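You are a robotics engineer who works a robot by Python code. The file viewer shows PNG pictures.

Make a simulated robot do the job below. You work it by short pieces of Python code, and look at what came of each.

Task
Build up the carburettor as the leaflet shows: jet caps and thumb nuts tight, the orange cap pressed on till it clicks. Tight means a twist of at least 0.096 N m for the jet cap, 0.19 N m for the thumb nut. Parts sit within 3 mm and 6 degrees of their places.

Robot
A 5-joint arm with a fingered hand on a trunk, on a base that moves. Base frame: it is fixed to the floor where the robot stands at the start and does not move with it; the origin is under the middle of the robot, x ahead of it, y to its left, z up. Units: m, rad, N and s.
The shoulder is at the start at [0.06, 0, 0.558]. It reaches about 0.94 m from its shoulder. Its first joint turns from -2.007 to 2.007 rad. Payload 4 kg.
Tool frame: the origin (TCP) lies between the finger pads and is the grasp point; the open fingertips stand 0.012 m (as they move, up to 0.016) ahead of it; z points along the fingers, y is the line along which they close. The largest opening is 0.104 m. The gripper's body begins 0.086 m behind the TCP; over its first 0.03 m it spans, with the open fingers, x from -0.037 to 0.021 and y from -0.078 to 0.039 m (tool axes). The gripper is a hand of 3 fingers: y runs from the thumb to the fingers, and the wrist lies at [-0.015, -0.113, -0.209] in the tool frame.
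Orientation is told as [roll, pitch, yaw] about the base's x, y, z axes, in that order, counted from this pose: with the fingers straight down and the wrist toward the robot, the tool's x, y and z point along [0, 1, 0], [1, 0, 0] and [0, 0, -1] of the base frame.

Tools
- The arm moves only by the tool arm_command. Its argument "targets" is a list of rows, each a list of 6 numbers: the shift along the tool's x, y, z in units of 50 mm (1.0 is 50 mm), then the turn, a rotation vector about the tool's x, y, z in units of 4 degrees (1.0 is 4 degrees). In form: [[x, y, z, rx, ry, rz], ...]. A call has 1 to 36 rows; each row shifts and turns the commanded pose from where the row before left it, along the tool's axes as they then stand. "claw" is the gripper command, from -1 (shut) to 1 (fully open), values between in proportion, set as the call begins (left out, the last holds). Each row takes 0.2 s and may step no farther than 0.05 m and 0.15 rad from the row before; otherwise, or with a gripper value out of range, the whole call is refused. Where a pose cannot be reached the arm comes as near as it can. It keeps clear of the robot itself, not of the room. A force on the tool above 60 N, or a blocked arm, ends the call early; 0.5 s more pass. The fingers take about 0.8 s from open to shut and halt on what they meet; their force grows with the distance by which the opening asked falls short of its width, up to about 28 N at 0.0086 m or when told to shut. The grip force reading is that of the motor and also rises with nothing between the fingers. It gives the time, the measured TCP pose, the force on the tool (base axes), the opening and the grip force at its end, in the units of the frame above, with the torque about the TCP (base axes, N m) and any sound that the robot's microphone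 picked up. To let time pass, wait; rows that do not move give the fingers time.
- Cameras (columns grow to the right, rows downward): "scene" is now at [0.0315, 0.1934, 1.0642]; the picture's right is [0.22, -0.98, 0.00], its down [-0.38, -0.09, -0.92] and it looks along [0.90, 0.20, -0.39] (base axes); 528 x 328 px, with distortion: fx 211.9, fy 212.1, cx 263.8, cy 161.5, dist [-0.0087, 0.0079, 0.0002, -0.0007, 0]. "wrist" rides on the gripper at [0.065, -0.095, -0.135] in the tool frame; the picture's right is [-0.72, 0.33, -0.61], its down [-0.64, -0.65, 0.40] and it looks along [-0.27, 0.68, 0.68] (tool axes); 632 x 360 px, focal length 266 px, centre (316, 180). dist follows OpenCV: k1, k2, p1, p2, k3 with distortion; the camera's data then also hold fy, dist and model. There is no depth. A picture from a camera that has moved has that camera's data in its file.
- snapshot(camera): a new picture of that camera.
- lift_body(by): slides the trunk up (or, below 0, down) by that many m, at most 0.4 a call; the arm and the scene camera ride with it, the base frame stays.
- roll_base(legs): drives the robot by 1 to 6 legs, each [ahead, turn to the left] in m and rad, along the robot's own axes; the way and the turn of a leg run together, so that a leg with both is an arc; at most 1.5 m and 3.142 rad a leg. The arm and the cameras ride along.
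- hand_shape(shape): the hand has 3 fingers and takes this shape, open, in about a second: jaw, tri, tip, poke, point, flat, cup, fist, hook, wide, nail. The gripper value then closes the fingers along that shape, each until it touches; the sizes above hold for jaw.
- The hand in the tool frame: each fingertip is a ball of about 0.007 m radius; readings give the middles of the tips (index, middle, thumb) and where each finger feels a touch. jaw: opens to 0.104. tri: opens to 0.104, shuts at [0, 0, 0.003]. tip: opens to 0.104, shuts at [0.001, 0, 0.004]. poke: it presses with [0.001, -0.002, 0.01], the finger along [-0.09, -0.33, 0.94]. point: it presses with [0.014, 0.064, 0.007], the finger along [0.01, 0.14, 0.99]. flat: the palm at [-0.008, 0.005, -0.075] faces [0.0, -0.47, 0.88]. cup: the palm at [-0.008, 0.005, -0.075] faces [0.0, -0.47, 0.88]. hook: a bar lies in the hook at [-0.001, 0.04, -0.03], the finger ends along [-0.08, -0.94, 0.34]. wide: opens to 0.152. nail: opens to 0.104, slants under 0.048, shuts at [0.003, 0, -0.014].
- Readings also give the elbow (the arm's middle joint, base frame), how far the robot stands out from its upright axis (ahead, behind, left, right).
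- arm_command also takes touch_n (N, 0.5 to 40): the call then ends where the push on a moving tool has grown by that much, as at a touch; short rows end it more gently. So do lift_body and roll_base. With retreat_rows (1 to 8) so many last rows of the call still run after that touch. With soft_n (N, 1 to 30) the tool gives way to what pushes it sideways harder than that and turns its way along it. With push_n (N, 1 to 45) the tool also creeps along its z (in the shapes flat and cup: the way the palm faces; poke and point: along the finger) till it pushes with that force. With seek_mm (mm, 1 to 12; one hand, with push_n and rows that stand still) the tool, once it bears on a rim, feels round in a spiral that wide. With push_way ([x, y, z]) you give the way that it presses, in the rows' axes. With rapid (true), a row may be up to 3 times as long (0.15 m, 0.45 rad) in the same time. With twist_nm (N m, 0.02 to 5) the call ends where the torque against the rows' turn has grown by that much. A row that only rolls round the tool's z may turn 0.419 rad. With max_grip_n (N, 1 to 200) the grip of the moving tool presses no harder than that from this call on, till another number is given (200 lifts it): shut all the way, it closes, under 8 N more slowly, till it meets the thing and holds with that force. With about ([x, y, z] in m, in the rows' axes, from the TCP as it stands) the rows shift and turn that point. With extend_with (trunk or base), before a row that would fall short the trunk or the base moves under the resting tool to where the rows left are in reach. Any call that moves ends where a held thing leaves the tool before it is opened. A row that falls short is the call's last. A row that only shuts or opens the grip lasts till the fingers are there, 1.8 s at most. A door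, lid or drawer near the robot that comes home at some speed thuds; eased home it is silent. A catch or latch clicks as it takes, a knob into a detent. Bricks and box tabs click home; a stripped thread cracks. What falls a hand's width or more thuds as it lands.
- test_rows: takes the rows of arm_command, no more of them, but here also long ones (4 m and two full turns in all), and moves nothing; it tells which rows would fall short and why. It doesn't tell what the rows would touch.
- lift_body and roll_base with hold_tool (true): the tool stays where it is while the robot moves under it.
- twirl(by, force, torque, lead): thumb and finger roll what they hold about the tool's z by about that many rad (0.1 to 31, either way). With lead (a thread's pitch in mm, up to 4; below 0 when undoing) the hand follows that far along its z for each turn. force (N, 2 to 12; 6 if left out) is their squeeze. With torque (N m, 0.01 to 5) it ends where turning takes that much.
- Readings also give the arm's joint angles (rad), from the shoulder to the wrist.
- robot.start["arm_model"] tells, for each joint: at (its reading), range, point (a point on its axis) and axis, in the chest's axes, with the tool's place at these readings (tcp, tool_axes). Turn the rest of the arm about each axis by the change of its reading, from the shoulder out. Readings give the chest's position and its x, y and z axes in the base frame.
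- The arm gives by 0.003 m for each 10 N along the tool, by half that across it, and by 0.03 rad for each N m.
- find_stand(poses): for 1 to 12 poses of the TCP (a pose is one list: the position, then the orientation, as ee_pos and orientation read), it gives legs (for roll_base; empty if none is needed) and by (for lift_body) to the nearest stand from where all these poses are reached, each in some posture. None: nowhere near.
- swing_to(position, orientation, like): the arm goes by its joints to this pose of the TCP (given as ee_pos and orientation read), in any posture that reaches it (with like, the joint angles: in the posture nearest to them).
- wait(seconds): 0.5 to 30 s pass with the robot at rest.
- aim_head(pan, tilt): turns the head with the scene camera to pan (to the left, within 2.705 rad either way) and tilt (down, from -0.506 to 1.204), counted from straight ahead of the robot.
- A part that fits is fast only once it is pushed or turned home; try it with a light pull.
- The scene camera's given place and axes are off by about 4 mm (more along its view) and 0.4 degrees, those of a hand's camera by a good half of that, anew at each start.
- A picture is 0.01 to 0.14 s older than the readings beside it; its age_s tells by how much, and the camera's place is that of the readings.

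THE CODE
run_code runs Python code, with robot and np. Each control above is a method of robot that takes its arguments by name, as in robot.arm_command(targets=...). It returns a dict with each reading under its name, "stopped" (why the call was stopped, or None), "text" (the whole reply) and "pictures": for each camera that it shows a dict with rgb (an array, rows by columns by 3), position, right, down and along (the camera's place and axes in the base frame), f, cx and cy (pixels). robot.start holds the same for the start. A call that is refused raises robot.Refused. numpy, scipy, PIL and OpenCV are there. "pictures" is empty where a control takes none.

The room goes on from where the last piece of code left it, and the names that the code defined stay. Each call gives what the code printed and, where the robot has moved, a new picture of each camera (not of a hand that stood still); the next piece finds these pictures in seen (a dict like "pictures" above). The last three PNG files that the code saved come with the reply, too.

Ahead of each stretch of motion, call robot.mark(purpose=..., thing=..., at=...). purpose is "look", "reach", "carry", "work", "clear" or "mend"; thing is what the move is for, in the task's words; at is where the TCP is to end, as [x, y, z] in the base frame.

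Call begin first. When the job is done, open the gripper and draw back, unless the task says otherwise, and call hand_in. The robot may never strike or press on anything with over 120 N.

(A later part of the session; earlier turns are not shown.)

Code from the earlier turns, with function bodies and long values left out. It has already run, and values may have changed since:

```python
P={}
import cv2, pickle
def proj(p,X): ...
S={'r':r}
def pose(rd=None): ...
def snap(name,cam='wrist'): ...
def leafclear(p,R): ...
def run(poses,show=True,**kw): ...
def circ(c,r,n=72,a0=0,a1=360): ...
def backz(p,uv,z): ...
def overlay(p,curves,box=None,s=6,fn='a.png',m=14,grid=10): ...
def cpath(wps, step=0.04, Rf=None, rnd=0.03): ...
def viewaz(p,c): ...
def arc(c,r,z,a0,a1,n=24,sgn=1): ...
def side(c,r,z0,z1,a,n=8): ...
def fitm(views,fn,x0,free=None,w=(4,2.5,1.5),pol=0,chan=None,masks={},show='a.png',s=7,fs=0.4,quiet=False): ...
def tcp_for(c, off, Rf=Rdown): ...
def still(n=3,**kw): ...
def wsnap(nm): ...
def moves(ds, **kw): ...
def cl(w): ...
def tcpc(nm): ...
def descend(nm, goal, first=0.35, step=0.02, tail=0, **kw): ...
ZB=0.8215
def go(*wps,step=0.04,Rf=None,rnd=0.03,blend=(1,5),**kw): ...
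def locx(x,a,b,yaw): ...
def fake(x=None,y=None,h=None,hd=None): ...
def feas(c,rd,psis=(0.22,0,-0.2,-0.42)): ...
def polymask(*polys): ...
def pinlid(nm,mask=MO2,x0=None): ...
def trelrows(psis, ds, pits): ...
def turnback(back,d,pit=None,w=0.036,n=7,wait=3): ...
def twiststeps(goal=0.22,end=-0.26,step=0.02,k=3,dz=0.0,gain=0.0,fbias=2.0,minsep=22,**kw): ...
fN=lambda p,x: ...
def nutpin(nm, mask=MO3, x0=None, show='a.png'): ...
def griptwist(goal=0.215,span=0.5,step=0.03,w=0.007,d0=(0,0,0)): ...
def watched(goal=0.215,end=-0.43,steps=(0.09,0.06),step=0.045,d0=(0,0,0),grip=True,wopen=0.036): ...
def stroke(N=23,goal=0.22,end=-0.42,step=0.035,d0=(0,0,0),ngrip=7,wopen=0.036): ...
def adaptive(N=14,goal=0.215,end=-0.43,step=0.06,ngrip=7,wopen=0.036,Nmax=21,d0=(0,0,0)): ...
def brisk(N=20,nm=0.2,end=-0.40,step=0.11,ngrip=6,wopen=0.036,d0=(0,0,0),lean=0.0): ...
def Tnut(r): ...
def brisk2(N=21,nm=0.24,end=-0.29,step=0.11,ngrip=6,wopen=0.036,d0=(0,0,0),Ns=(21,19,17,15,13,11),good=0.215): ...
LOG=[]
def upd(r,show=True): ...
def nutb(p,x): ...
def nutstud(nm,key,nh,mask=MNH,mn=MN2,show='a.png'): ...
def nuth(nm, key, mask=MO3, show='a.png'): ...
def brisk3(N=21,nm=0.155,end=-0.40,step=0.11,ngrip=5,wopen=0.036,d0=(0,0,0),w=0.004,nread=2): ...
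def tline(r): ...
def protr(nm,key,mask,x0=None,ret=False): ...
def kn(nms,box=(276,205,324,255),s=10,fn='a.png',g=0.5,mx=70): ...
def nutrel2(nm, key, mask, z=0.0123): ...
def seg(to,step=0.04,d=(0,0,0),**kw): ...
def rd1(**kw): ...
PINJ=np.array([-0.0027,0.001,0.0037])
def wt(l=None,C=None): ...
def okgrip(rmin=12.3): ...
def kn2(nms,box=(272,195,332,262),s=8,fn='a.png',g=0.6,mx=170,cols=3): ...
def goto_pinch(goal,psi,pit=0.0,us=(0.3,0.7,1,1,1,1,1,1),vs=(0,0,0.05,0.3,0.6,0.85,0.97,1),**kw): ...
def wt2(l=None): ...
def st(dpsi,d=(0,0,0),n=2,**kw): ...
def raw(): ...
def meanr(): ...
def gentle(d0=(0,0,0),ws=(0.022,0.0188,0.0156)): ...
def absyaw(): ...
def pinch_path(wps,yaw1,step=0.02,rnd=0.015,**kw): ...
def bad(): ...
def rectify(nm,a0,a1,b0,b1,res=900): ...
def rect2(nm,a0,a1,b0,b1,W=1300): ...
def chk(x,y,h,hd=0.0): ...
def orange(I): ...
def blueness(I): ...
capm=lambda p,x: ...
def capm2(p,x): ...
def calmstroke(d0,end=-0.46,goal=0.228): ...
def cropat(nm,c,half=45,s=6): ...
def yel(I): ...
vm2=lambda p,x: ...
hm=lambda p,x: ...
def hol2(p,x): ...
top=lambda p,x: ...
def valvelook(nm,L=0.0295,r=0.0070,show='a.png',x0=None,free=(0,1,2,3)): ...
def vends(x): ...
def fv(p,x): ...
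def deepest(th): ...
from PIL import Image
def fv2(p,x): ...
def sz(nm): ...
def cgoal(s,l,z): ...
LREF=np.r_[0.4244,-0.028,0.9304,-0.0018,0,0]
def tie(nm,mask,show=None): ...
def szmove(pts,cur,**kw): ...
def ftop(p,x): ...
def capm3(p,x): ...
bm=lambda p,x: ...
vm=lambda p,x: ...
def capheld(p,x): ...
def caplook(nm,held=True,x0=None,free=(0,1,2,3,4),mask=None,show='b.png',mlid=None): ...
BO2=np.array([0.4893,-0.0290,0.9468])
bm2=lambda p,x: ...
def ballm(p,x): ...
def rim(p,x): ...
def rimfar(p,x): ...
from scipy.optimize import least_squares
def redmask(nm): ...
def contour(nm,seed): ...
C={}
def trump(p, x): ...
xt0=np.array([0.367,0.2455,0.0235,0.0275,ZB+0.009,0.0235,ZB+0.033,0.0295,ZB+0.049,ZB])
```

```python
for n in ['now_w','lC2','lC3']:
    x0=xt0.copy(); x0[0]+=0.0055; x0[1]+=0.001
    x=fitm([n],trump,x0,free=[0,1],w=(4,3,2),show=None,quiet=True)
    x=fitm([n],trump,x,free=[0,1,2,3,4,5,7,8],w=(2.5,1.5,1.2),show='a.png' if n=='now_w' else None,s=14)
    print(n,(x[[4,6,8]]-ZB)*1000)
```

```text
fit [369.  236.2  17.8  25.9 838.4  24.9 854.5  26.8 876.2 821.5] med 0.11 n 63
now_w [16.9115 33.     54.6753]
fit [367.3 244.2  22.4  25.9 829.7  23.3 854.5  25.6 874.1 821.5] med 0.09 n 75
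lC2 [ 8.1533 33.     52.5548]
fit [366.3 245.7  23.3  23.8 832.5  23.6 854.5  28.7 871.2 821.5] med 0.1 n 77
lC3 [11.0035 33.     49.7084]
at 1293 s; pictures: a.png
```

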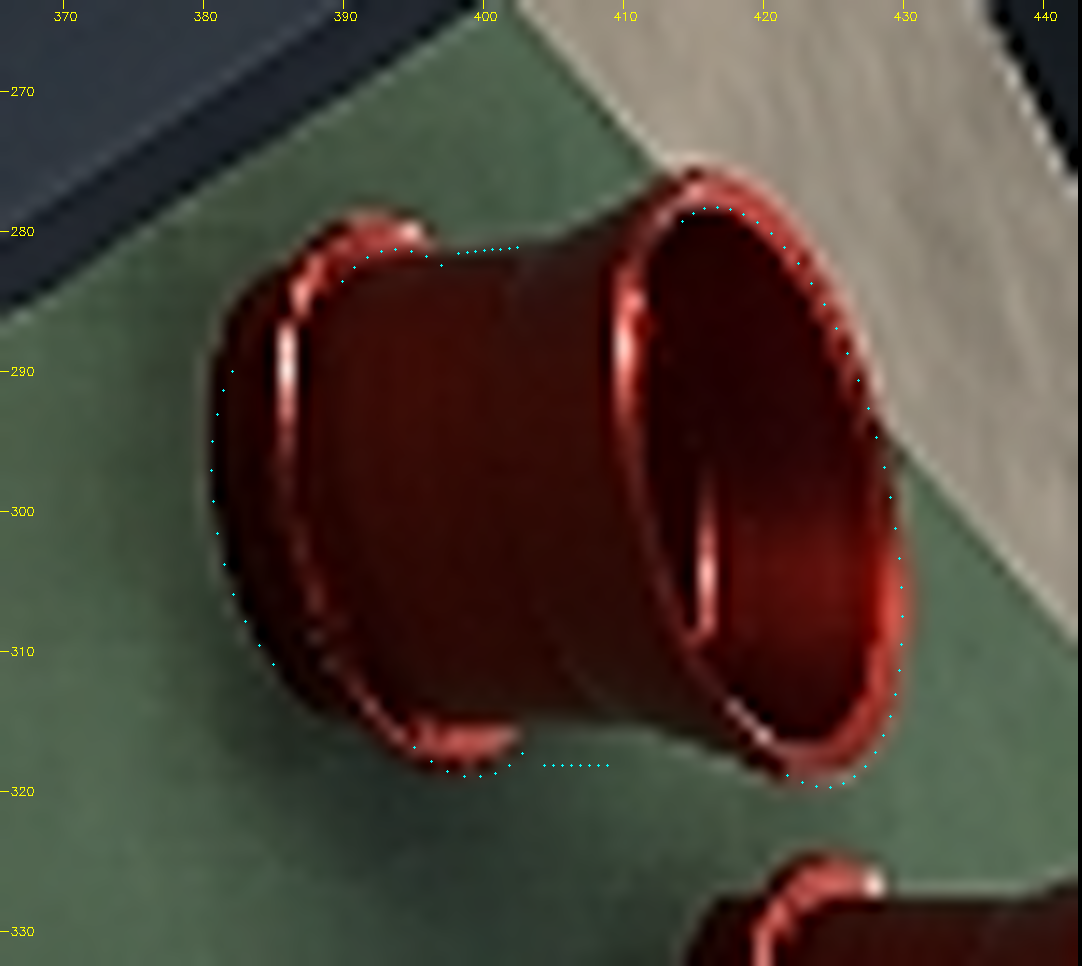

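```python
def prof(x):
    # foot r, flange r, flange z0, z1, neck r, neck top, mouth r, top
    return [(x[0],0),(x[0],x[2]),(x[1],x[2]),(x[1],x[3]),(x[4],x[3]),(x[4],x[5]),(x[6],x[7]-0.002),(x[6],x[7]-0.0005)]
def silh(p,c,pr,box,ss=4,a=(0,0,1)):
    W,H=(box[2]-box[0])*ss,(box[3]-box[1])*ss; m=np.zeros((H,W),np.uint8); t=np.linspace(0,2*np.pi,48,endpoint=False)
    a=np.array(a,float); a/=np.linalg.norm(a); e1=np.cross([0,1.,0],a); e1/=np.linalg.norm(e1); e2=np.cross(a,e1); ring=np.cos(t)[:,None]*e1+np.sin(t)[:,None]*e2
    U=[(proj(p,c+z*a+r*ring)-box[:2]+0.5)*ss-0.5 for r,z in pr]
    for u0,u1 in zip(U[:-1],U[1:]):
        h=cv2.convexHull(np.round(np.vstack([u0,u1])*16).astype(np.int32)); cv2.fillConvexPoly(m,h,255,cv2.LINE_8,4)
    return cv2.resize(m,(W//ss,H//ss),interpolation=cv2.INTER_AREA)/255.
from scipy.optimize import minimize
res={}
for n,box in (('now_w',np.array([372,268,438,322])),('lC2',np.array([358,268,424,322])),('lC3',np.array([370,264,436,319]))):
    M=redmask(n)[box[1]:box[3],box[0]:box[2]].astype(float)
    def cost(v): 
        return np.abs(silh(P[n],np.r_[v[:2]/1000,ZB],prof(v[2:]/1000),box,8)-M).sum()
    v=np.array([369,246,23.3,27.5,7,10,23.3,33,29.5,50.])
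    best=min(((cost(np.r_[v[:2]+[dx,dy],v[2:]]),dx,dy) for dx in range(-10,11,2) for dy in range(-10,11,2))); v[:2]+=best[1:]
    o=least_squares(lambda v:(cv2.GaussianBlur(silh(P[n],np.r_[v[:2]/1000,ZB],prof(v[2:]/1000),box,8)-M,(0,0),0.7)).ravel(),v,diff_step=None,x_scale=1,jac=lambda v:np.stack([(cv2.GaussianBlur(silh(P[n],np.r_[(v+0.4*e)[:2]/1000,ZB],prof((v+0.4*e)[2:]/1000),box,8)-silh(P[n],np.r_[(v-0.4*e)[:2]/1000,ZB],prof((v-0.4*e)[2:]/1000),box,8),(0,0),0.7)).ravel()/0.8 for e in np.eye(len(v))],1),max_nfev=30)
    print(n,o.x.round(1),o.cost)
```

```text
now_w [363.9 240.6  23.5  28.2   9.7  11.9  22.4  36.4  29.3  52.4] 1.9231021091627651
lC2 [366.5 245.4  23.3  29.2  11.3  11.3  22.6  36.9  29.5  53.5] 1.863220414552203
lC3 [366.1 246.1  23.2  28.5   9.9  12.   22.3  35.5  29.4  53.6] 1.9973466737556533
at 1293 s; pictures: none, as the robot has not moved
```

```python
key=[k for k in LOG[-1] if 'robot' in k]; print(key)
xs=np.array([l[key[0]] for l in LOG if key[0] in l]); u=np.unique(xs.round(2),axis=0); print(u)
c=contour('fA0',(60,65)); c=c[(c[:,0]>2)]; c=c[(c[:,1]<130)&(c[:,0]>5)]
X=backz(P['fA0'],c,ZB+0.052); o=least_squares(lambda x:np.linalg.norm(X[:,:2]-x[:2],axis=1)-0.0292,[0.38,0.346],loss='soft_l1',f_scale=0.0003); print('T1',o.x,np.median(np.abs(o.fun))*1000)
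T1=o.x; T2=np.array([0.3687,0.2440])
BL=locx(LREF,0,0.046,-0.018); BR=locx(LREF,0,-0.046,-0.018); print(BL,BR)
for bx in (-0.06,-0.08,-0.10,-0.12):
    rd=fake(bx,0.1329,None,-0.004); print(bx)
    for nm,c in (('T1',np.r_[T1,0.866]),('T2',np.r_[T2,0.866]),('T2up',np.r_[T2,0.97]),('mid',[0.39,0.13,1.01]),('BL',np.r_[BL,0.966]),('BLup',np.r_[BL,1.01]),('BR',np.r_[BR,0.966])): print('  ',nm,feas(np.array(c),rd,(0,)))
```

```text
['robot x, y, heading']
[[-0.02  0.01  1.62]
 [-0.02  0.01  1.63]
 [-0.02  0.01  1.64]
 [ 0.07  0.13 -0.  ]]
T1 [0.4381 0.3946] 331.14724233178447
[0.4252 0.018 ] [ 0.4236 -0.074 ]
-0.06
   T1 [(0, [-0.51, 0.64, 2.13, -0.27, -0.0], np.float64(0.0), np.float64(0.487))]
   T2 [(0, [-0.26, 0.49, 2.53, -0.53, -0.0], np.float64(0.0), np.float64(0.393))]
   T2up [(0, [-0.26, 0.1, 2.55, -0.16, -0.0], np.float64(0.0), np.float64(0.396))]
   mid [(0, [0.04, -0.01, 2.51, -0.0, -0.0], np.float64(0.0), np.float64(0.273))]
   BL [(0, [0.29, 0.24, 2.37, -0.11, -0.0], np.float64(0.0), np.float64(0.144))]
   BLup [(0, [0.29, 0.12, 2.35, 0.03, -0.0], np.float64(0.0), np.float64(0.142))]
   BR [(0, [0.48, 0.3, 2.27, -0.08, -0.0], np.float64(0.0), np.float64(0.041))]
-0.08
   T1 [(0, [-0.49, 0.66, 2.07, -0.23, -0.0], np.float64(0.0), np.float64(0.489))]
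   T2 [(0, [-0.25, 0.51, 2.47, -0.48, -0.0], np.float64(0.0), np.float64(0.392))]
   T2up [(0, [-0.25, 0.15, 2.49, -0.14, -0.0], np.float64(0.0), np.float64(0.395))]
   mid [(0, [0.04, 0.04, 2.45, 0.01, -0.0], np.float64(0.0), np.float64(0.273))]
   BL [(0, [0.28, 0.28, 2.31, -0.09, -0.0], np.float64(0.0), np.float64(0.145))]
   BLup [(0, [0.28, 0.17, 2.29, 0.04, -0.0], np.float64(0.0), np.float64(0.143))]
   BR [(0, [0.46, 0.34, 2.21, -0.05, -0.0], np.float64(0.0), np.float64(0.042))]
-0.1
   T1 [(0, [-0.48, 0.69, 2.0, -0.2, -0.0], np.float64(0.0), np.float64(0.491))]
   T2 [(0, [-0.23, 0.53, 2.41, -0.44, -0.0], np.float64(0.0), np.float64(0.392))]
   T2up [(0, [-0.23, 0.19, 2.43, -0.12, -0.0], np.float64(0.0), np.float64(0.395))]
   mid [(0, [0.04, 0.09, 2.38, 0.02, -0.0], np.float64(0.0), np.float64(0.273))]
   BL [(0, [0.27, 0.32, 2.25, -0.07, -0.0], np.float64(0.0), np.float64(0.146))]
   BLup [(0, [0.27, 0.21, 2.22, 0.06, -0.0], np.float64(0.0), np.float64(0.144))]
   BR [(0, [0.45, 0.38, 2.15, -0.03, -0.0], np.float64(0.0), np.float64(0.043))]
-0.12
   T1 [(0, [-0.46, 0.72, 1.94, -0.16, -0.0], np.float64(0.0), np.float64(0.492))]
   T2 [(0, [-0.22, 0.55, 2.35, -0.4, -0.0], np.float64(0.0), np.float64(0.391))]
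   T2up [(0, [-0.22, 0.23, 2.36, -0.1, -0.0], np.float64(0.0), np.float64(0.394))]
   mid [(0, [0.04, 0.14, 2.32, 0.03, -0.0], np.float64(0.0), np.float64(0.273))]
   BL [(0, [0.26, 0.36, 2.18, -0.04, -0.0], np.float64(0.0), np.float64(0.147))]
   BLup [(0, [0.26, 0.26, 2.16, 0.08, -0.0], np.float64(0.0), np.float64(0.145))]
   BR [(0, [0.43, 0.41, 2.08, -0.0, -0.0], np.float64(0.0), np.float64(0.044))]
at 1293 s; pictures: none, as the robot has not moved
```

```python
print(sorted(set(tuple(np.round(p['rd']['robot x, y, heading'],2)) for p in P.values() if 'rd' in p and 'robot x, y, heading' in p['rd'])))
X=backz(P['fA0'],[(3,54.7),(30,57.7),(65,70),(90,92.5),(97,114)],ZB+0.052); o=least_squares(lambda x:np.linalg.norm(X[:,:2]-x[:2],axis=1)-0.0292,[0.38,0.346]); print(o.x,o.fun*1000); T1=o.x
Image.fromarray(cv2.resize(P['back']['rgb'],None,fx=2,fy=2,interpolation=cv2.INTER_LANCZOS4)).save('a.png'); print(P['back']['position'],P['back']['along'])
snap('xs','scene'); overlay('xs',[circ(np.r_[T,ZB+0.052],0.0293,30,0,360) for T in (T1,T2)],s=10,fn='b.png')
```

```text
[(np.float64(-0.16), np.float64(0.0), np.float64(0.0)), (np.float64(-0.05), np.float64(-0.0), np.float64(-0.01)), (np.float64(-0.04), np.float64(0.4), np.float64(1.63)), (np.float64(-0.03), np.float64(-0.0), np.float64(0.0)), (np.float64(-0.03), np.float64(0.15), np.float64(1.62)), (np.float64(-0.02), np.float64(0.01), np.float64(1.62)), (np.float64(-0.02), np.float64(0.01), np.float64(1.63)), (np.float64(-0.02), np.float64(0.01), np.float64(1.64)), (np.float64(-0.0), np.float64(0.0), np.float64(-0.0)), (np.float64(0.03), np.float64(-0.0), np.float64(0.0)), (np.float64(0.04), np.float64(0.0), np.float64(0.0)), (np.float64(0.05), np.float64(-0.0), np.float64(0.0)), (np.float64(0.07), np.float64(-0.0), np.float64(-0.0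)), (np.float64(0.07), np.float64(0.13), np.float64(-0.0))]
[0.3898 0.3481] [-0.4767  0.0728  0.5786 -0.2963 -0.1719]
[-0.0832  0.207   1.5126] [-0.597   0.2841 -0.7502]
at 1293 s; pictures: a.png, b.png
```

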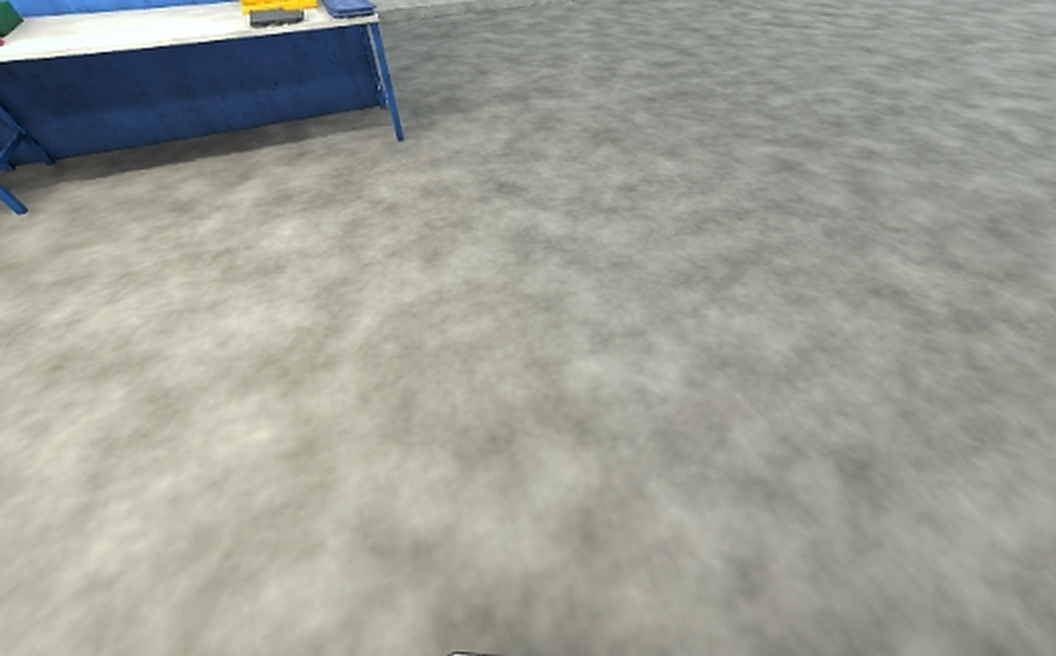

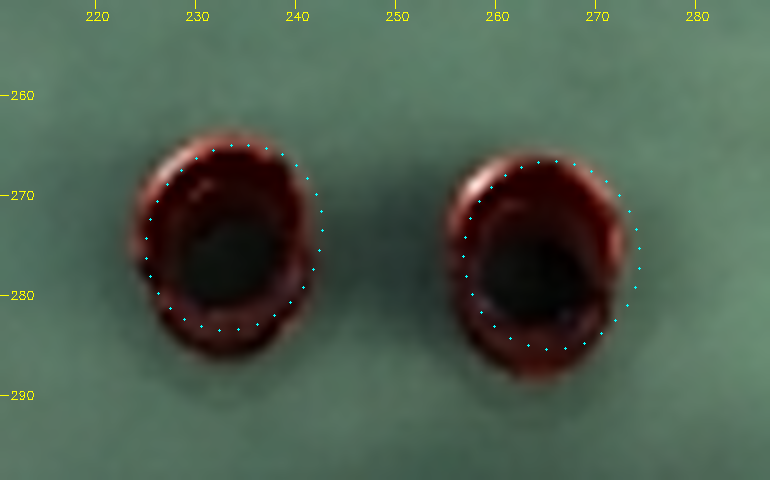

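```python
robot.mark(purpose='clear',thing='orange cap',at=[0.491,-0.029,1.005])
moves([[0,0,0.005],[0,0,0.011],[0,0,0.011],[0,0,0.005]])
wsnap('y0'); Image.fromarray(cropat('y0',BO2+[0,0,0.005],half=40,s=12)).save('a.png')
robot.mark(purpose='reach',thing='red trumpet',at=[T2[0],T2[1],ZB+0.048])
r=upd(robot.roll_base(legs=[[-0.15,0]])); print(r['robot x, y, heading'],r['chest position'])
r=upd(robot.hand_shape(shape='jaw')); print(r['fingertips'])
gT=tcp_for(np.r_[T2,ZB+0.045],PINJ); print(gT)
p0=pose()[0]
go([0.372,0.10,1.0],[gT[0],gT[1]-0.004,0.965],[gT[0],gT[1],0.915],step=0.033,rnd=0.045,claw=cl(0.080),max_grip_n=8)
print(S['r']['fingertips'])
wsnap('y1')
```

```text
t 1294.4 pos [0.4915, -0.0296, 1.0039] ori [-0.003, -0.002, -0.454] F [0.2, 0.0, -0.1] T [0.0, 0.04, 0.0] w 0.0003 g 0.1 stop None
t 1296.2 pos [0.3425, -0.0301, 1.0046] ori [-0.002, -0.002, -0.457] F [0.7, -0.1, -0.6] T [-0.02, -0.01, -0.01] w 0.0003 g 0.0 stop None
[-0.0797, 0.1284, 0.001] [-0.0767, 0.1302, 1.1446]
t 1297.1 pos [0.3422, -0.03, 1.0047] ori [-0.002, -0.002, -0.457] F [0.5, -0.6, 0.6] T [0.01, -0.03, -0.01] w 0.0974 g 0.0 stop None
[[0.0058, 0.0539, 0.0051], [-0.0111, 0.0541, 0.0057], [-0.0001, -0.0576, 0.0023]]
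[0.367  0.2464 0.8702]
t 1299.9 pos [0.3669, 0.2464, 0.9147] ori [0.0, -0.002, 0.254] F [0.1, -1.0, 0.4] T [0.01, -0.02, 0.0] w 0.0807 g 0.1 stop None
   err [-0.1485  0.0415 -0.3   ] [ 0.0005 -0.0019 -0.0022]
[[0.0057, 0.0475, 0.0039], [-0.0111, 0.0469, 0.0032], [0.0003, -0.0475, 0.0034]]
at 1300 s; pictures: scene, wrist, a.png
```

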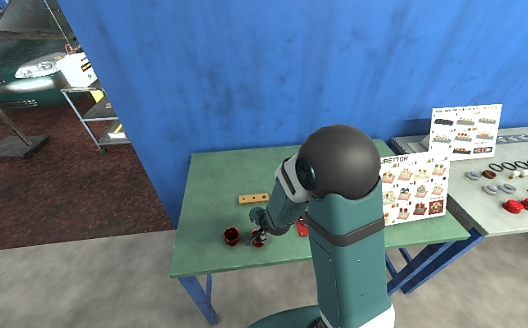

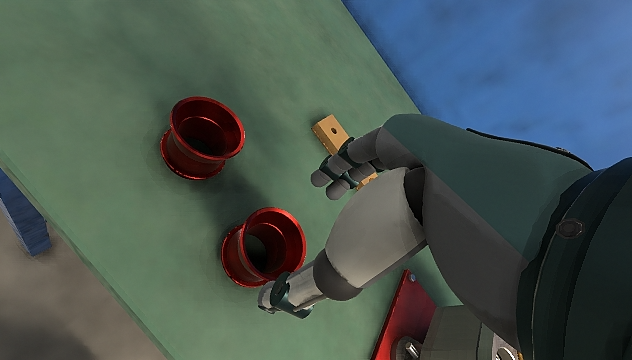

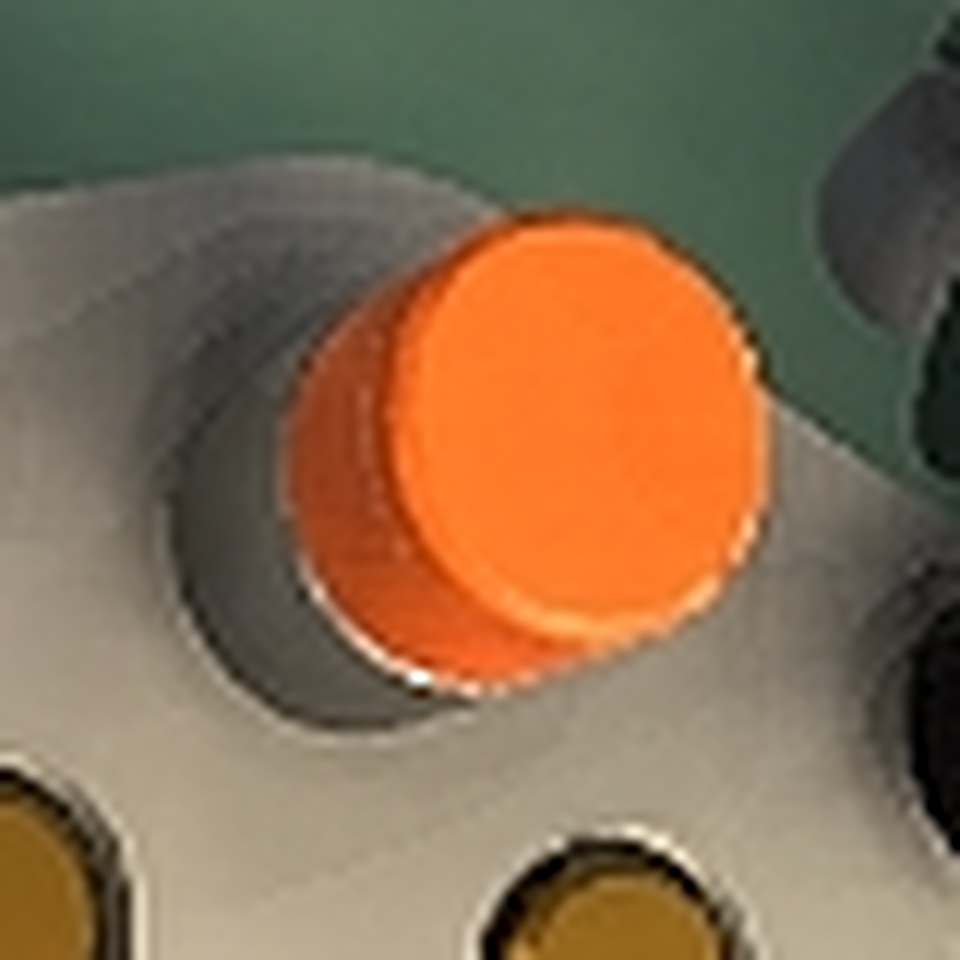

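```python
from scipy import ndimage as ndi
def sfit(nm,c0,pv,box,mask=None,free=(0,1),a0=(0,0),show=None,thr=1.25):
    # v: x,y,z (mm), tilt x,y (per 50 mm), profile
    p=P[nm]; box=np.array(box); I=p['rgb'].astype(float)
    M=((I[...,0]>I[...,1]*thr+4)&(I[...,0]>I[...,2]*1.15))[box[1]:box[3],box[0]:box[2]]
    Wt=np.ones(M.shape) if mask is None else (~mask[box[1]:box[3],box[0]:box[2]]).astype(float)
    v=np.r_[np.array(c0)*1000,a0,pv].astype(float); free=list(free)
    sl=lambda v: silh(p,v[:3]/1000,prof(v[5:]/1000),box,6,(v[3],v[4],50))
    for it in range(3):
        S0=sl(v); inner=ndi.binary_erosion(S0>0.5,iterations=[9,5,3][it]); outer=ndi.binary_dilation(S0>0.5,iterations=[12,5,3][it])
        W2=Wt*outer*~inner; sg=[2,1,0.7][it]
        def f(u):
            w=v.copy(); w[free]=u; return cv2.GaussianBlur((sl(w)-M)*W2,(0,0),sg).ravel()
        J=lambda u: np.stack([(f(u+0.3*e)-f(u-0.3*e))/0.6 for e in np.eye(len(u))],1)
        o=least_squares(f,v[free],jac=J,max_nfev=15,loss='soft_l1',f_scale=0.2); v[free]=o.x
    if show:
        s=min(12,1100//(box[3]-box[1]),1400//(box[2]-box[0])); im=np.array(Image.fromarray((np.clip(I/200,0,1)**0.7*255).astype(np.uint8)).crop(tuple(box)).resize(((box[2]-box[0])*s,(box[3]-box[1])*s),Image.LANCZOS))
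        big=cv2.resize(sl(v).astype(np.float32),None,fx=s,fy=s,interpolation=cv2.INTER_LINEAR)>0.5
        cs,_=cv2.findContours(big.astype(np.uint8),cv2.RETR_EXTERNAL,cv2.CHAIN_APPROX_NONE)
        for c in cs:
            for q in c[::6,0]: cv2.circle(im,tuple(int(k) for k in q),1,(0,255,255),-1)
        Image.fromarray(im).save(show)
    print(nm,v.round(1),'cost',round(o.cost,2)); return v
PV=np.array([23.3,28.5,10,12,22.4,36,29.3,53.])
MY1=polymask([(255,296),(262,283),(276,277),(284,269),(296,268),(312,256),(325,240),(345,200),(306,180),(345,135),(420,110),(631,110),(631,359),(330,330),(258,315)])
vA=sfit('y1',np.r_[T1,ZB],PV,(150,85,256,190),free=(0,1),show=None)
vA=sfit('y1',vA[:3]/1000,PV,(150,85,256,190),free=(0,1,6,8,9,11,12),show='a.png')
vB=sfit('y1',np.r_[T2,ZB],PV,(210,196,318,300),MY1,free=(0,1))
vB=sfit('y1',vB[:3]/1000,PV,(210,196,318,300),MY1,free=(0,1,6,8,9,11,12),show='b.png'); print(tcpc('y1'))
```

```text
y1 [390.3 349.5 821.5   0.    0.   23.3  28.5  10.   12.   22.4  36.   29.3  53. ] cost 7.54
y1 [390.2 349.5 821.5   0.    0.   23.3  28.   10.   12.6  22.4  36.   29.3  52.8] cost 4.66
y1 [369.5 245.5 821.5   0.    0.   23.3  28.5  10.   12.   22.4  36.   29.3  53. ] cost 4.99
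y1 [369.8 245.4 821.5   0.    0.   23.3  28.5  10.   10.2  22.4  36.   29.3  52.2] cost 3.02
[0.3672 0.2466 0.9149]
at 1300 s; pictures: a.png, b.png
```

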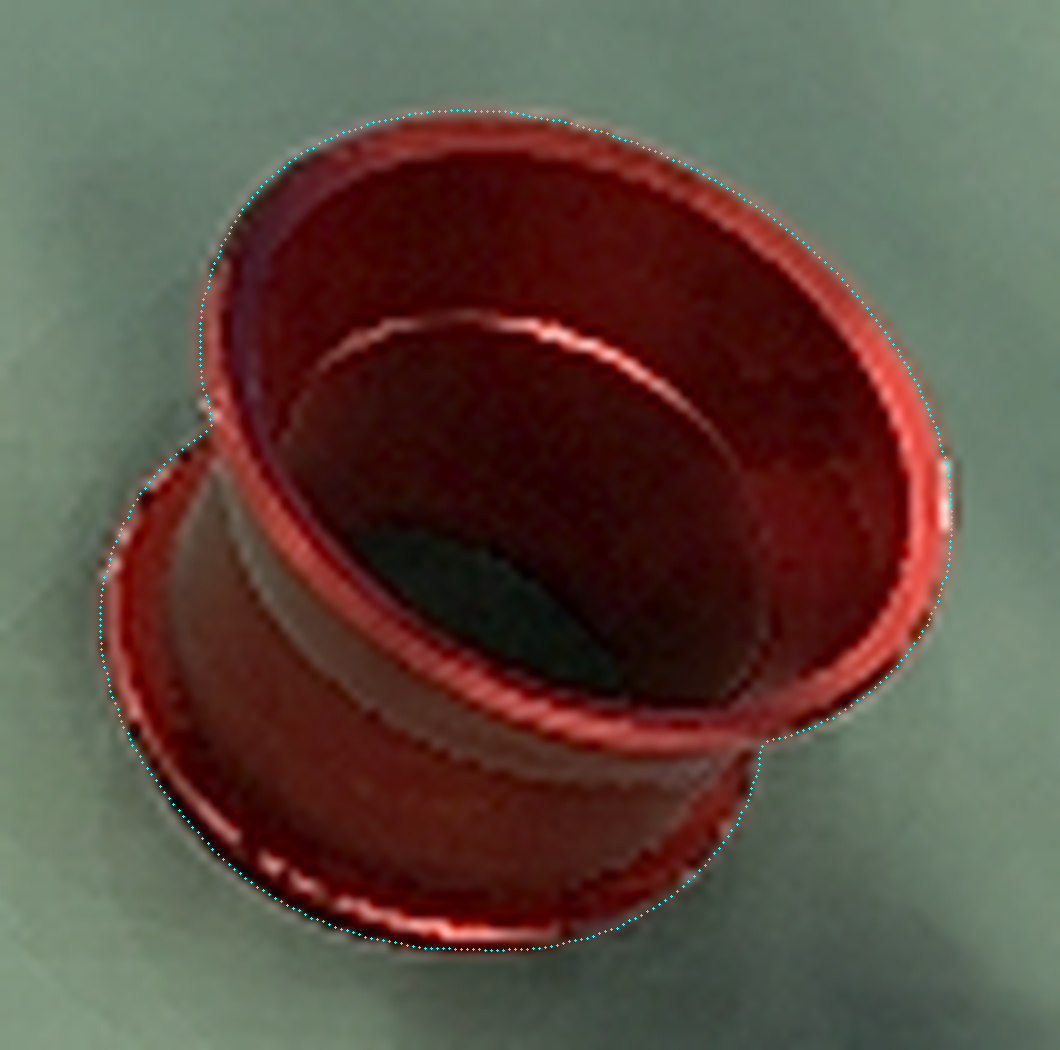

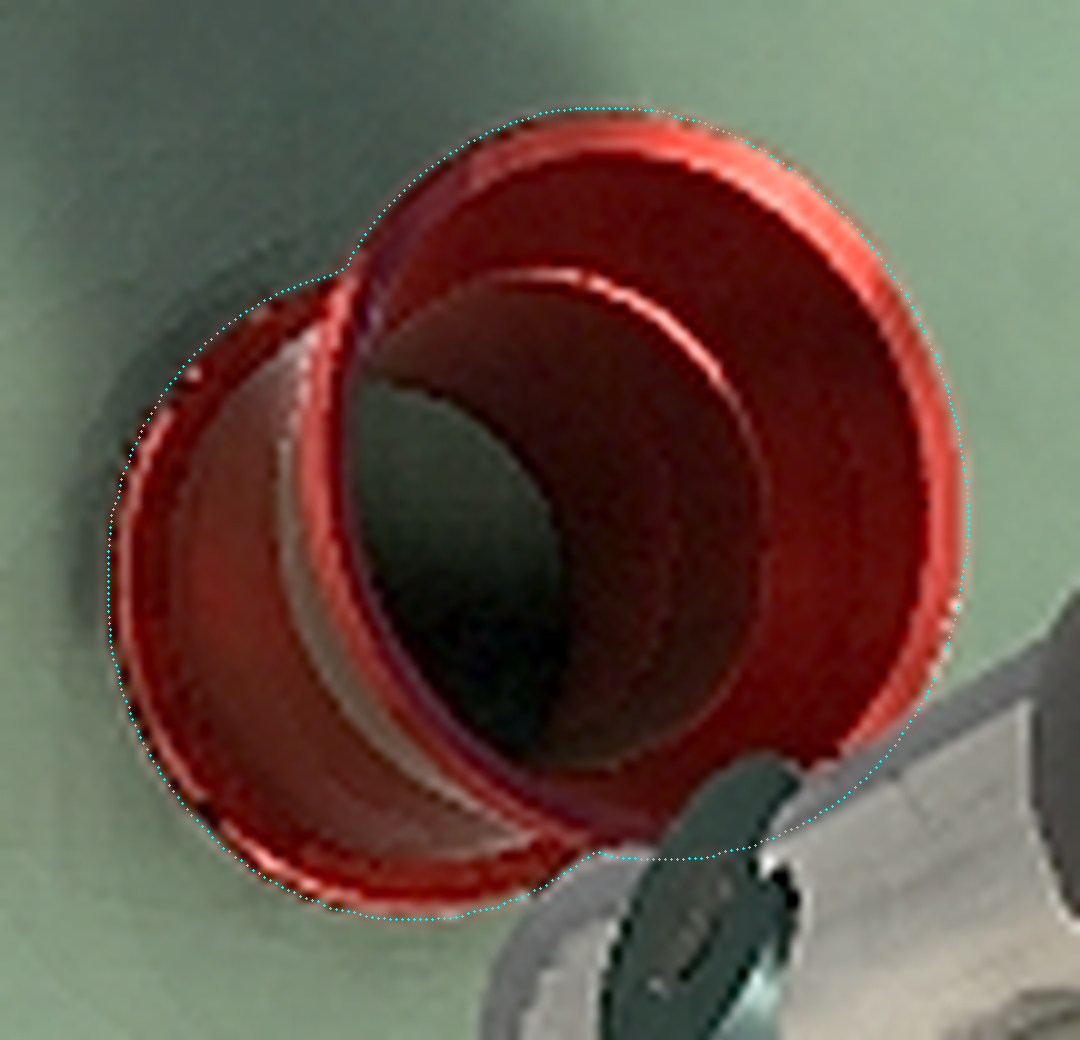

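```python
T2=np.array([0.3697,0.2454]); T1=np.array([0.3902,0.3495]); PV=np.array([23.3,28.3,10,11.8,22.4,36,29.3,52.6])
OFT=np.array([-0.0027,0.0004,0.0037])
gT=tcp_for(np.r_[T2,ZB+0.0468],OFT); print(gT-tcpc('y1'))
robot.mark(purpose='reach',thing='red trumpet',at=gT.tolist())
descend('y1',gT,first=0.5,step=0.014,touch_n=4)
wsnap('y2')
v=sfit('y2',np.r_[T2,ZB],PV,(215,165,350,305),MY1,free=(0,1,2),show='b.png')
tp,tR=pose(P['y2']['rd']); print('axis at grip height in tool',tR.T@(v[:3]/1000+[0,0,0.0468]-tcpc('y2'))*1000)
```

```text
[ 0.0015  0.0013 -0.0429]
t 1302.1 pos [0.3685, 0.2476, 0.8718] ori [0.001, -0.002, 0.256] F [0.0, 0.4, -0.1] T [0.0, 0.02, 0.01] w 0.0807 g 0.0 stop None
y2 [369.3 245.  820.6   0.    0.   23.3  28.3  10.   11.8  22.4  36.   29.3  52.6] cost 3.28
axis at grip height in tool [-3.2261 -0.1327  4.3241]
at 1302 s; pictures: scene, wrist, b.png
```

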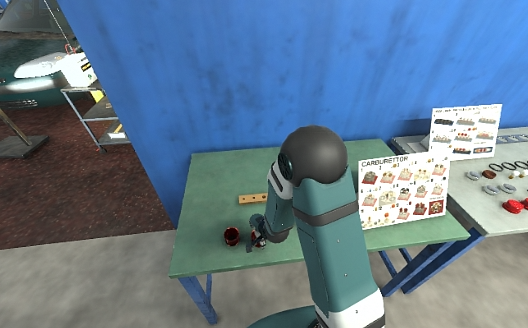

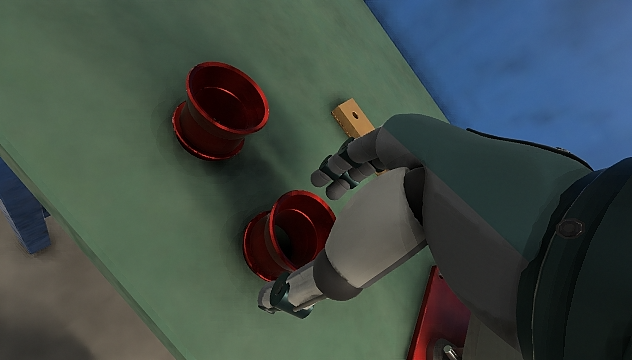

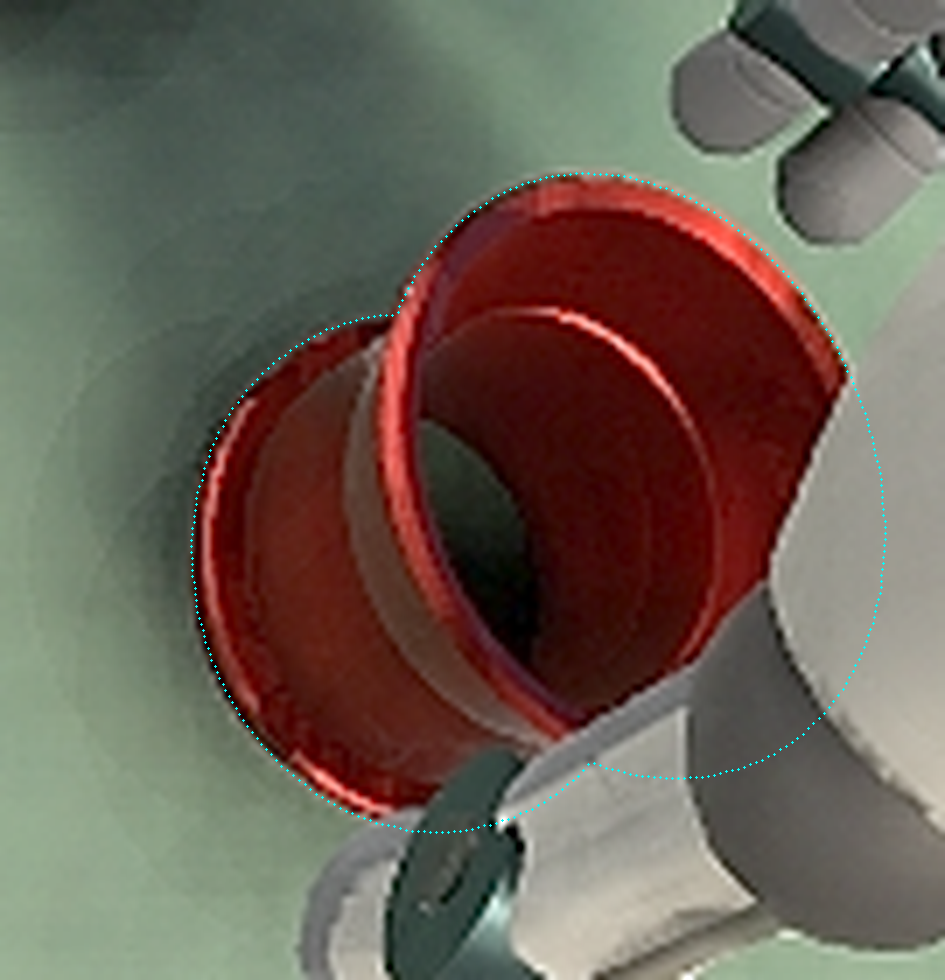

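```python
r=still(4,claw=cl(0.051),max_grip_n=6); print(r['fingertips'],r.get('touch'))
wsnap('y3')
kn2(['y2','y3'],box=(230,160,370,320),s=5,cols=2,mx=200,g=0.7)
```

```text
t 1304.0 pos [0.3685, 0.2476, 0.8722] ori [0.001, -0.004, 0.256] F [0.3, 0.0, -0.5] T [0.0, 0.0, 0.03] w 0.0517 g 2.3 stop None
[[0.006, 0.0332, 0.0042], [-0.0106, 0.034, 0.0042], [0.0, -0.0349, 0.0029]] [[0.0041, 0.0277, 0.0014], [-0.0099, 0.0277, 0.0034], [0.0001, -0.0293, 0.0017]]
at 1304 s; pictures: scene, wrist, a.png
```

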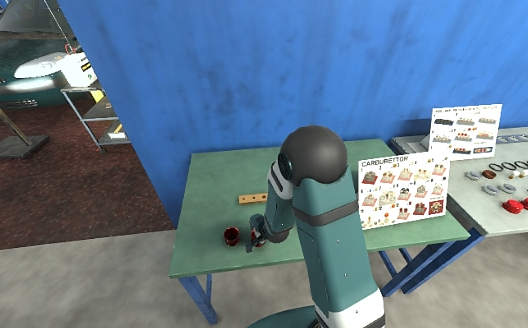

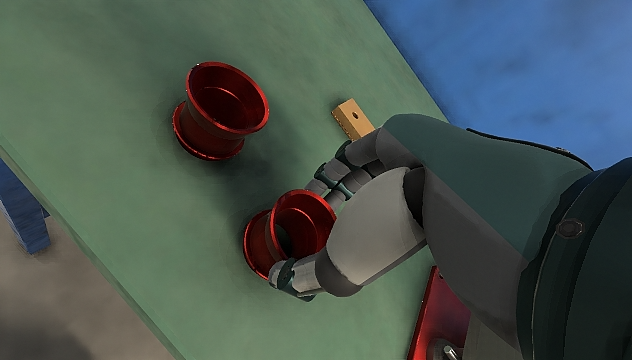

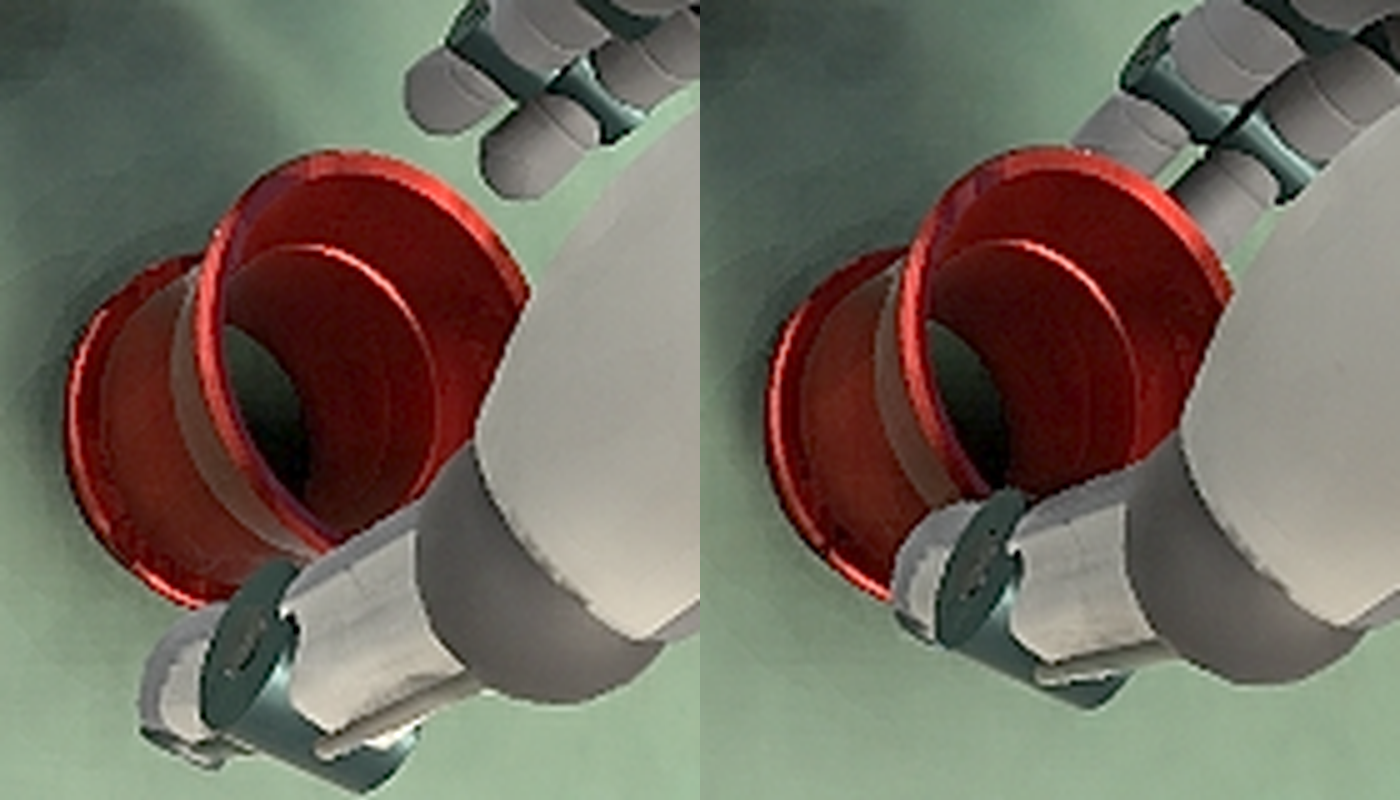

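```python
r=still(2,claw=cl(0.047),max_grip_n=6); print(r['fingertips'],r.get('touch'))
assert r['grip_force']>4 and r['gripper_width']>0.047 and all(t is not None for t in r['touch'])
OFB=np.array([-0.003,0.0002,0.051])  # foot centre in the tool frame
ZL=0.9304
gR=tcp_for(np.r_[BR,ZL+0.022],OFB); print(gR)
robot.mark(purpose='carry',thing='red trumpet',at=(gR-[0,0,0.032]).tolist())
p0=pose()[0]
ps=cpath([p0+[0.002,0,0.07],[0.392,0.16,1.025],[gR[0],gR[1]+0.012,1.028],gR],0.03,None,0.04); print(min(leafclear(*x) for x in ps),len(ps)); print(np.array([p for p,_ in ps]).round(3))
```

```text
t 1304.5 pos [0.3684, 0.2475, 0.872] ori [0.001, -0.004, 0.256] F [0.7, 0.5, -0.1] T [0.01, 0.0, 0.0] w 0.0512 g 6.4 stop None
[[0.006, 0.0332, 0.0042], [-0.0106, 0.034, 0.0042], [0.0002, -0.0335, 0.0027]] [[0.0039, 0.0281, 0.0021], [-0.0093, 0.0278, 0.002], [-0.001, -0.0283, 0.0014]]
[ 0.4247 -0.0712  1.0034]
0.045731684835306104 16
[[ 0.369  0.248  0.885]
 [ 0.37   0.247  0.912]
 [ 0.372  0.241  0.94 ]
 [ 0.376  0.224  0.964]
 [ 0.381  0.203  0.984]
 [ 0.386  0.182  1.003]
 [ 0.392  0.158  1.018]
 [ 0.396  0.13   1.025]
 [ 0.401  0.101  1.026]
 [ 0.405  0.072  1.026]
 [ 0.409  0.043  1.027]
 [ 0.414  0.014  1.027]
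 [ 0.418 -0.015  1.027]
 [ 0.422 -0.044  1.028]
 [ 0.425 -0.065  1.015]
 [ 0.425 -0.071  1.003]]
at 1305 s; pictures: scene, wrist
```

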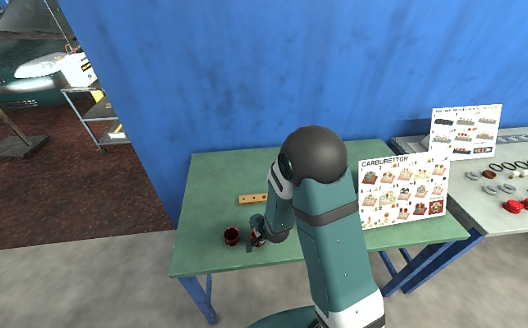

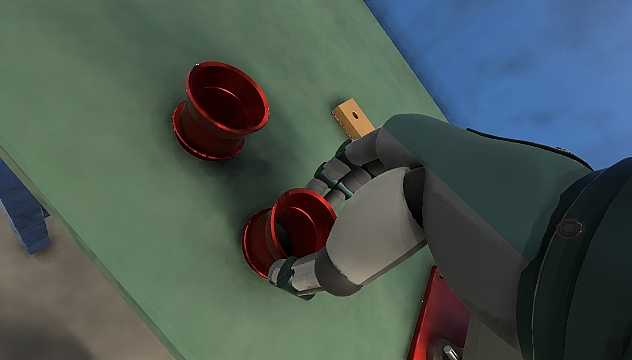

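```python
r=run(ps); print(r['fingertips'],r.get('touch'))
wsnap('y4')
Image.fromarray(cv2.resize(P['y4']['rgb'][120:360,100:420],None,fx=4,fy=4,interpolation=cv2.INTER_LANCZOS4)).save('a.png')
```

```text
t 1308.2 pos [0.4254, -0.0709, 1.0044] ori [-0.002, 0.002, -0.456] F [0.3, -0.1, -0.7] T [0.0, -0.01, -0.01] w 0.0509 g 6.0 stop None
   err [0.6783 0.3144 1.    ] [-0.0009  0.0027  0.0029]
[[0.0064, 0.032, 0.0036], [-0.0106, 0.034, 0.0042], [0.0002, -0.0335, 0.0027]] [[0.0038, 0.0275, 0.0018], [-0.0088, 0.0274, 0.0026], [-0.0008, -0.0279, -0.0006]]
at 1308 s; pictures: scene, wrist, a.png
```

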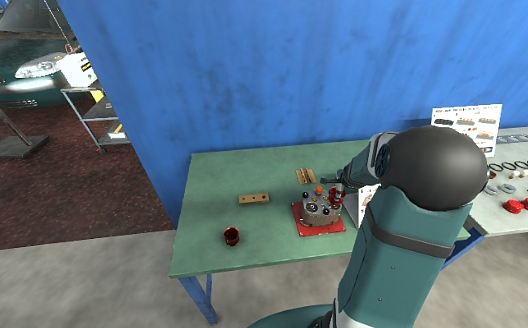

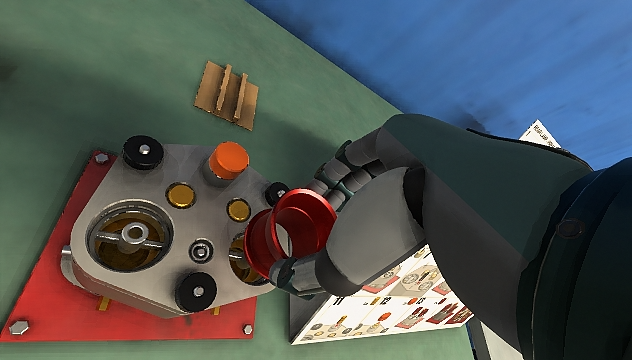

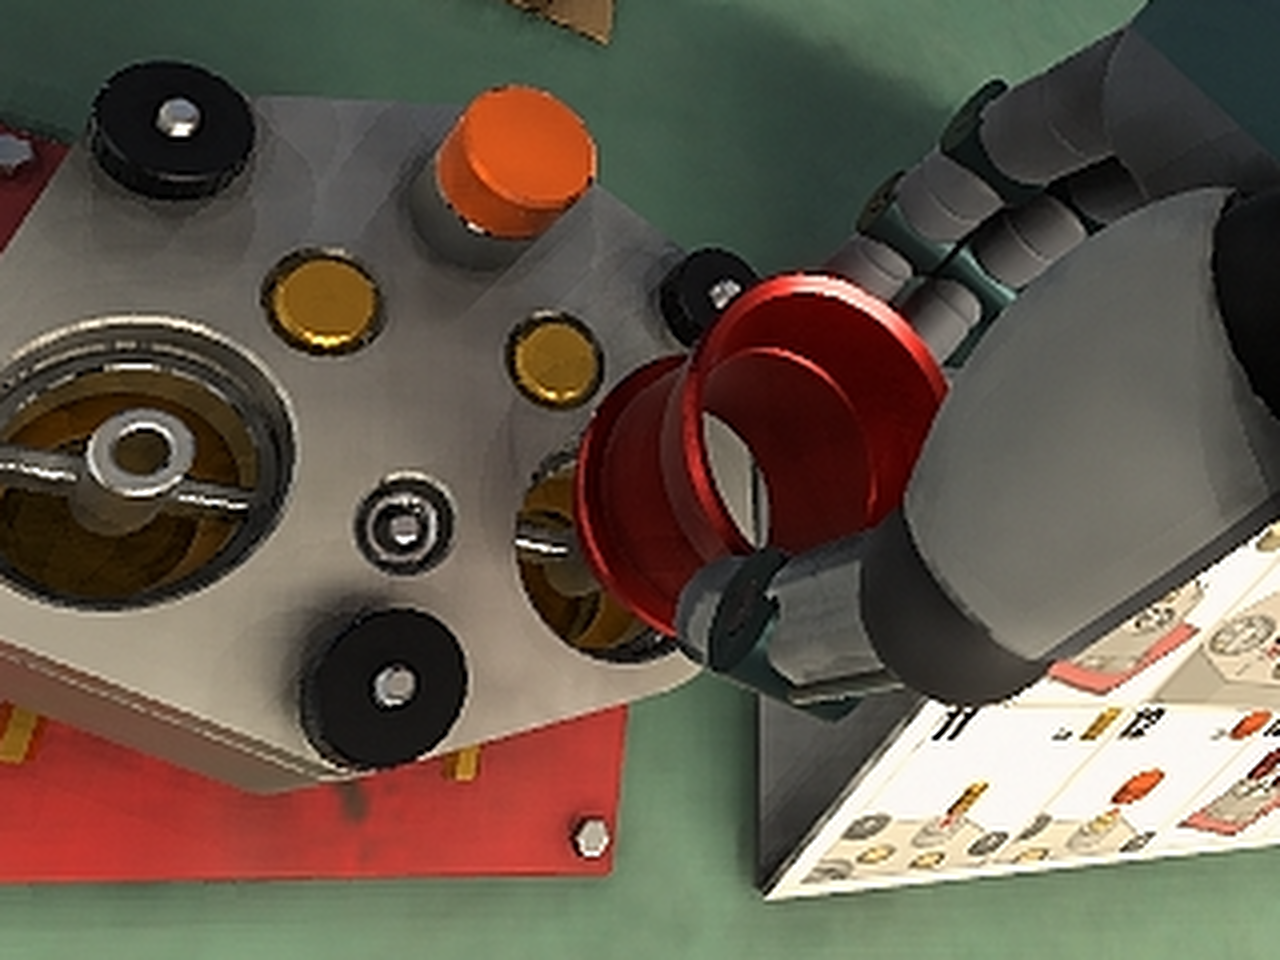

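```python
MT=polymask([(267,272),(271,261),(284,255),(296,257),(314,251),(324,245),(327,228),(335,214),(325,196),(305,187),(312,165),(345,135),(420,110),(631,110),(631,359),(330,300),(300,303),(270,287)])
MTL=MT|polymask([(242,240),(247,218),(268,205),(280,190),(305,184),(336,205),(336,260),(270,282),(250,270)])|polymask([(203,165),(215,140),(245,140),(252,165),(235,190),(205,185)])
def trlook(nm,B,mlid=None,show='b.png',box=(232,178,345,290),mask=None):
    d=tie(nm,MTL if mlid is None else mlid,show='c.png'); t0=tcpc(nm); tp,tR=pose(P[nm]['rd'])
    v=sfit(nm,t0+tR@OFB,PV,box,MT if mask is None else mask,free=(0,1,2,3,4),show=show,thr=1.7)
    c=v[:3]/1000; print('tie',(d*1000).round(1),'tcp',t0,'foot-bore',((c-np.r_[B,ZL])*1000).round(1),'tilt',np.degrees(v[3:5]/50).round(1),'foot in tool',(tR.T@(c-t0)*1000).round(1))
    return v
v=trlook('y4',BR)
v3=sfit('y3',np.r_[T2,ZB],PV,(232,178,345,290),MT,free=(0,1,2,3,4),thr=1.5); tp,tR=pose(P['y3']['rd']); print(tR.T@(v3[:3]/1000-tcpc('y3'))*1000)
```

```text
fit [424.8 -27.7 931.2  -1.8   0.    0. ] med 0.21 n 200
yaw,roll,pitch [-1.03  0.    0.  ]
y4 [425.1 -74.2 952.8  -0.6   0.4  23.3  28.3  10.   11.8  22.4  36.   29.3  52.6] cost 21.54
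tie [-0.4 -0.3 -0.8] tcp [ 0.4254 -0.071   1.0044] foot-bore [ 1.5 -0.2 22.4] tilt [-0.7  0.4] foot in tool [-2.9  1.3 51.6]
y3 [369.7 245.5 822.1  -0.5  -0.5  23.3  28.3  10.   11.8  22.4  36.   29.3  52.6] cost 5.16
[-2.8437  0.1052 50.0679]
at 1308 s; pictures: c.png, b.png
```

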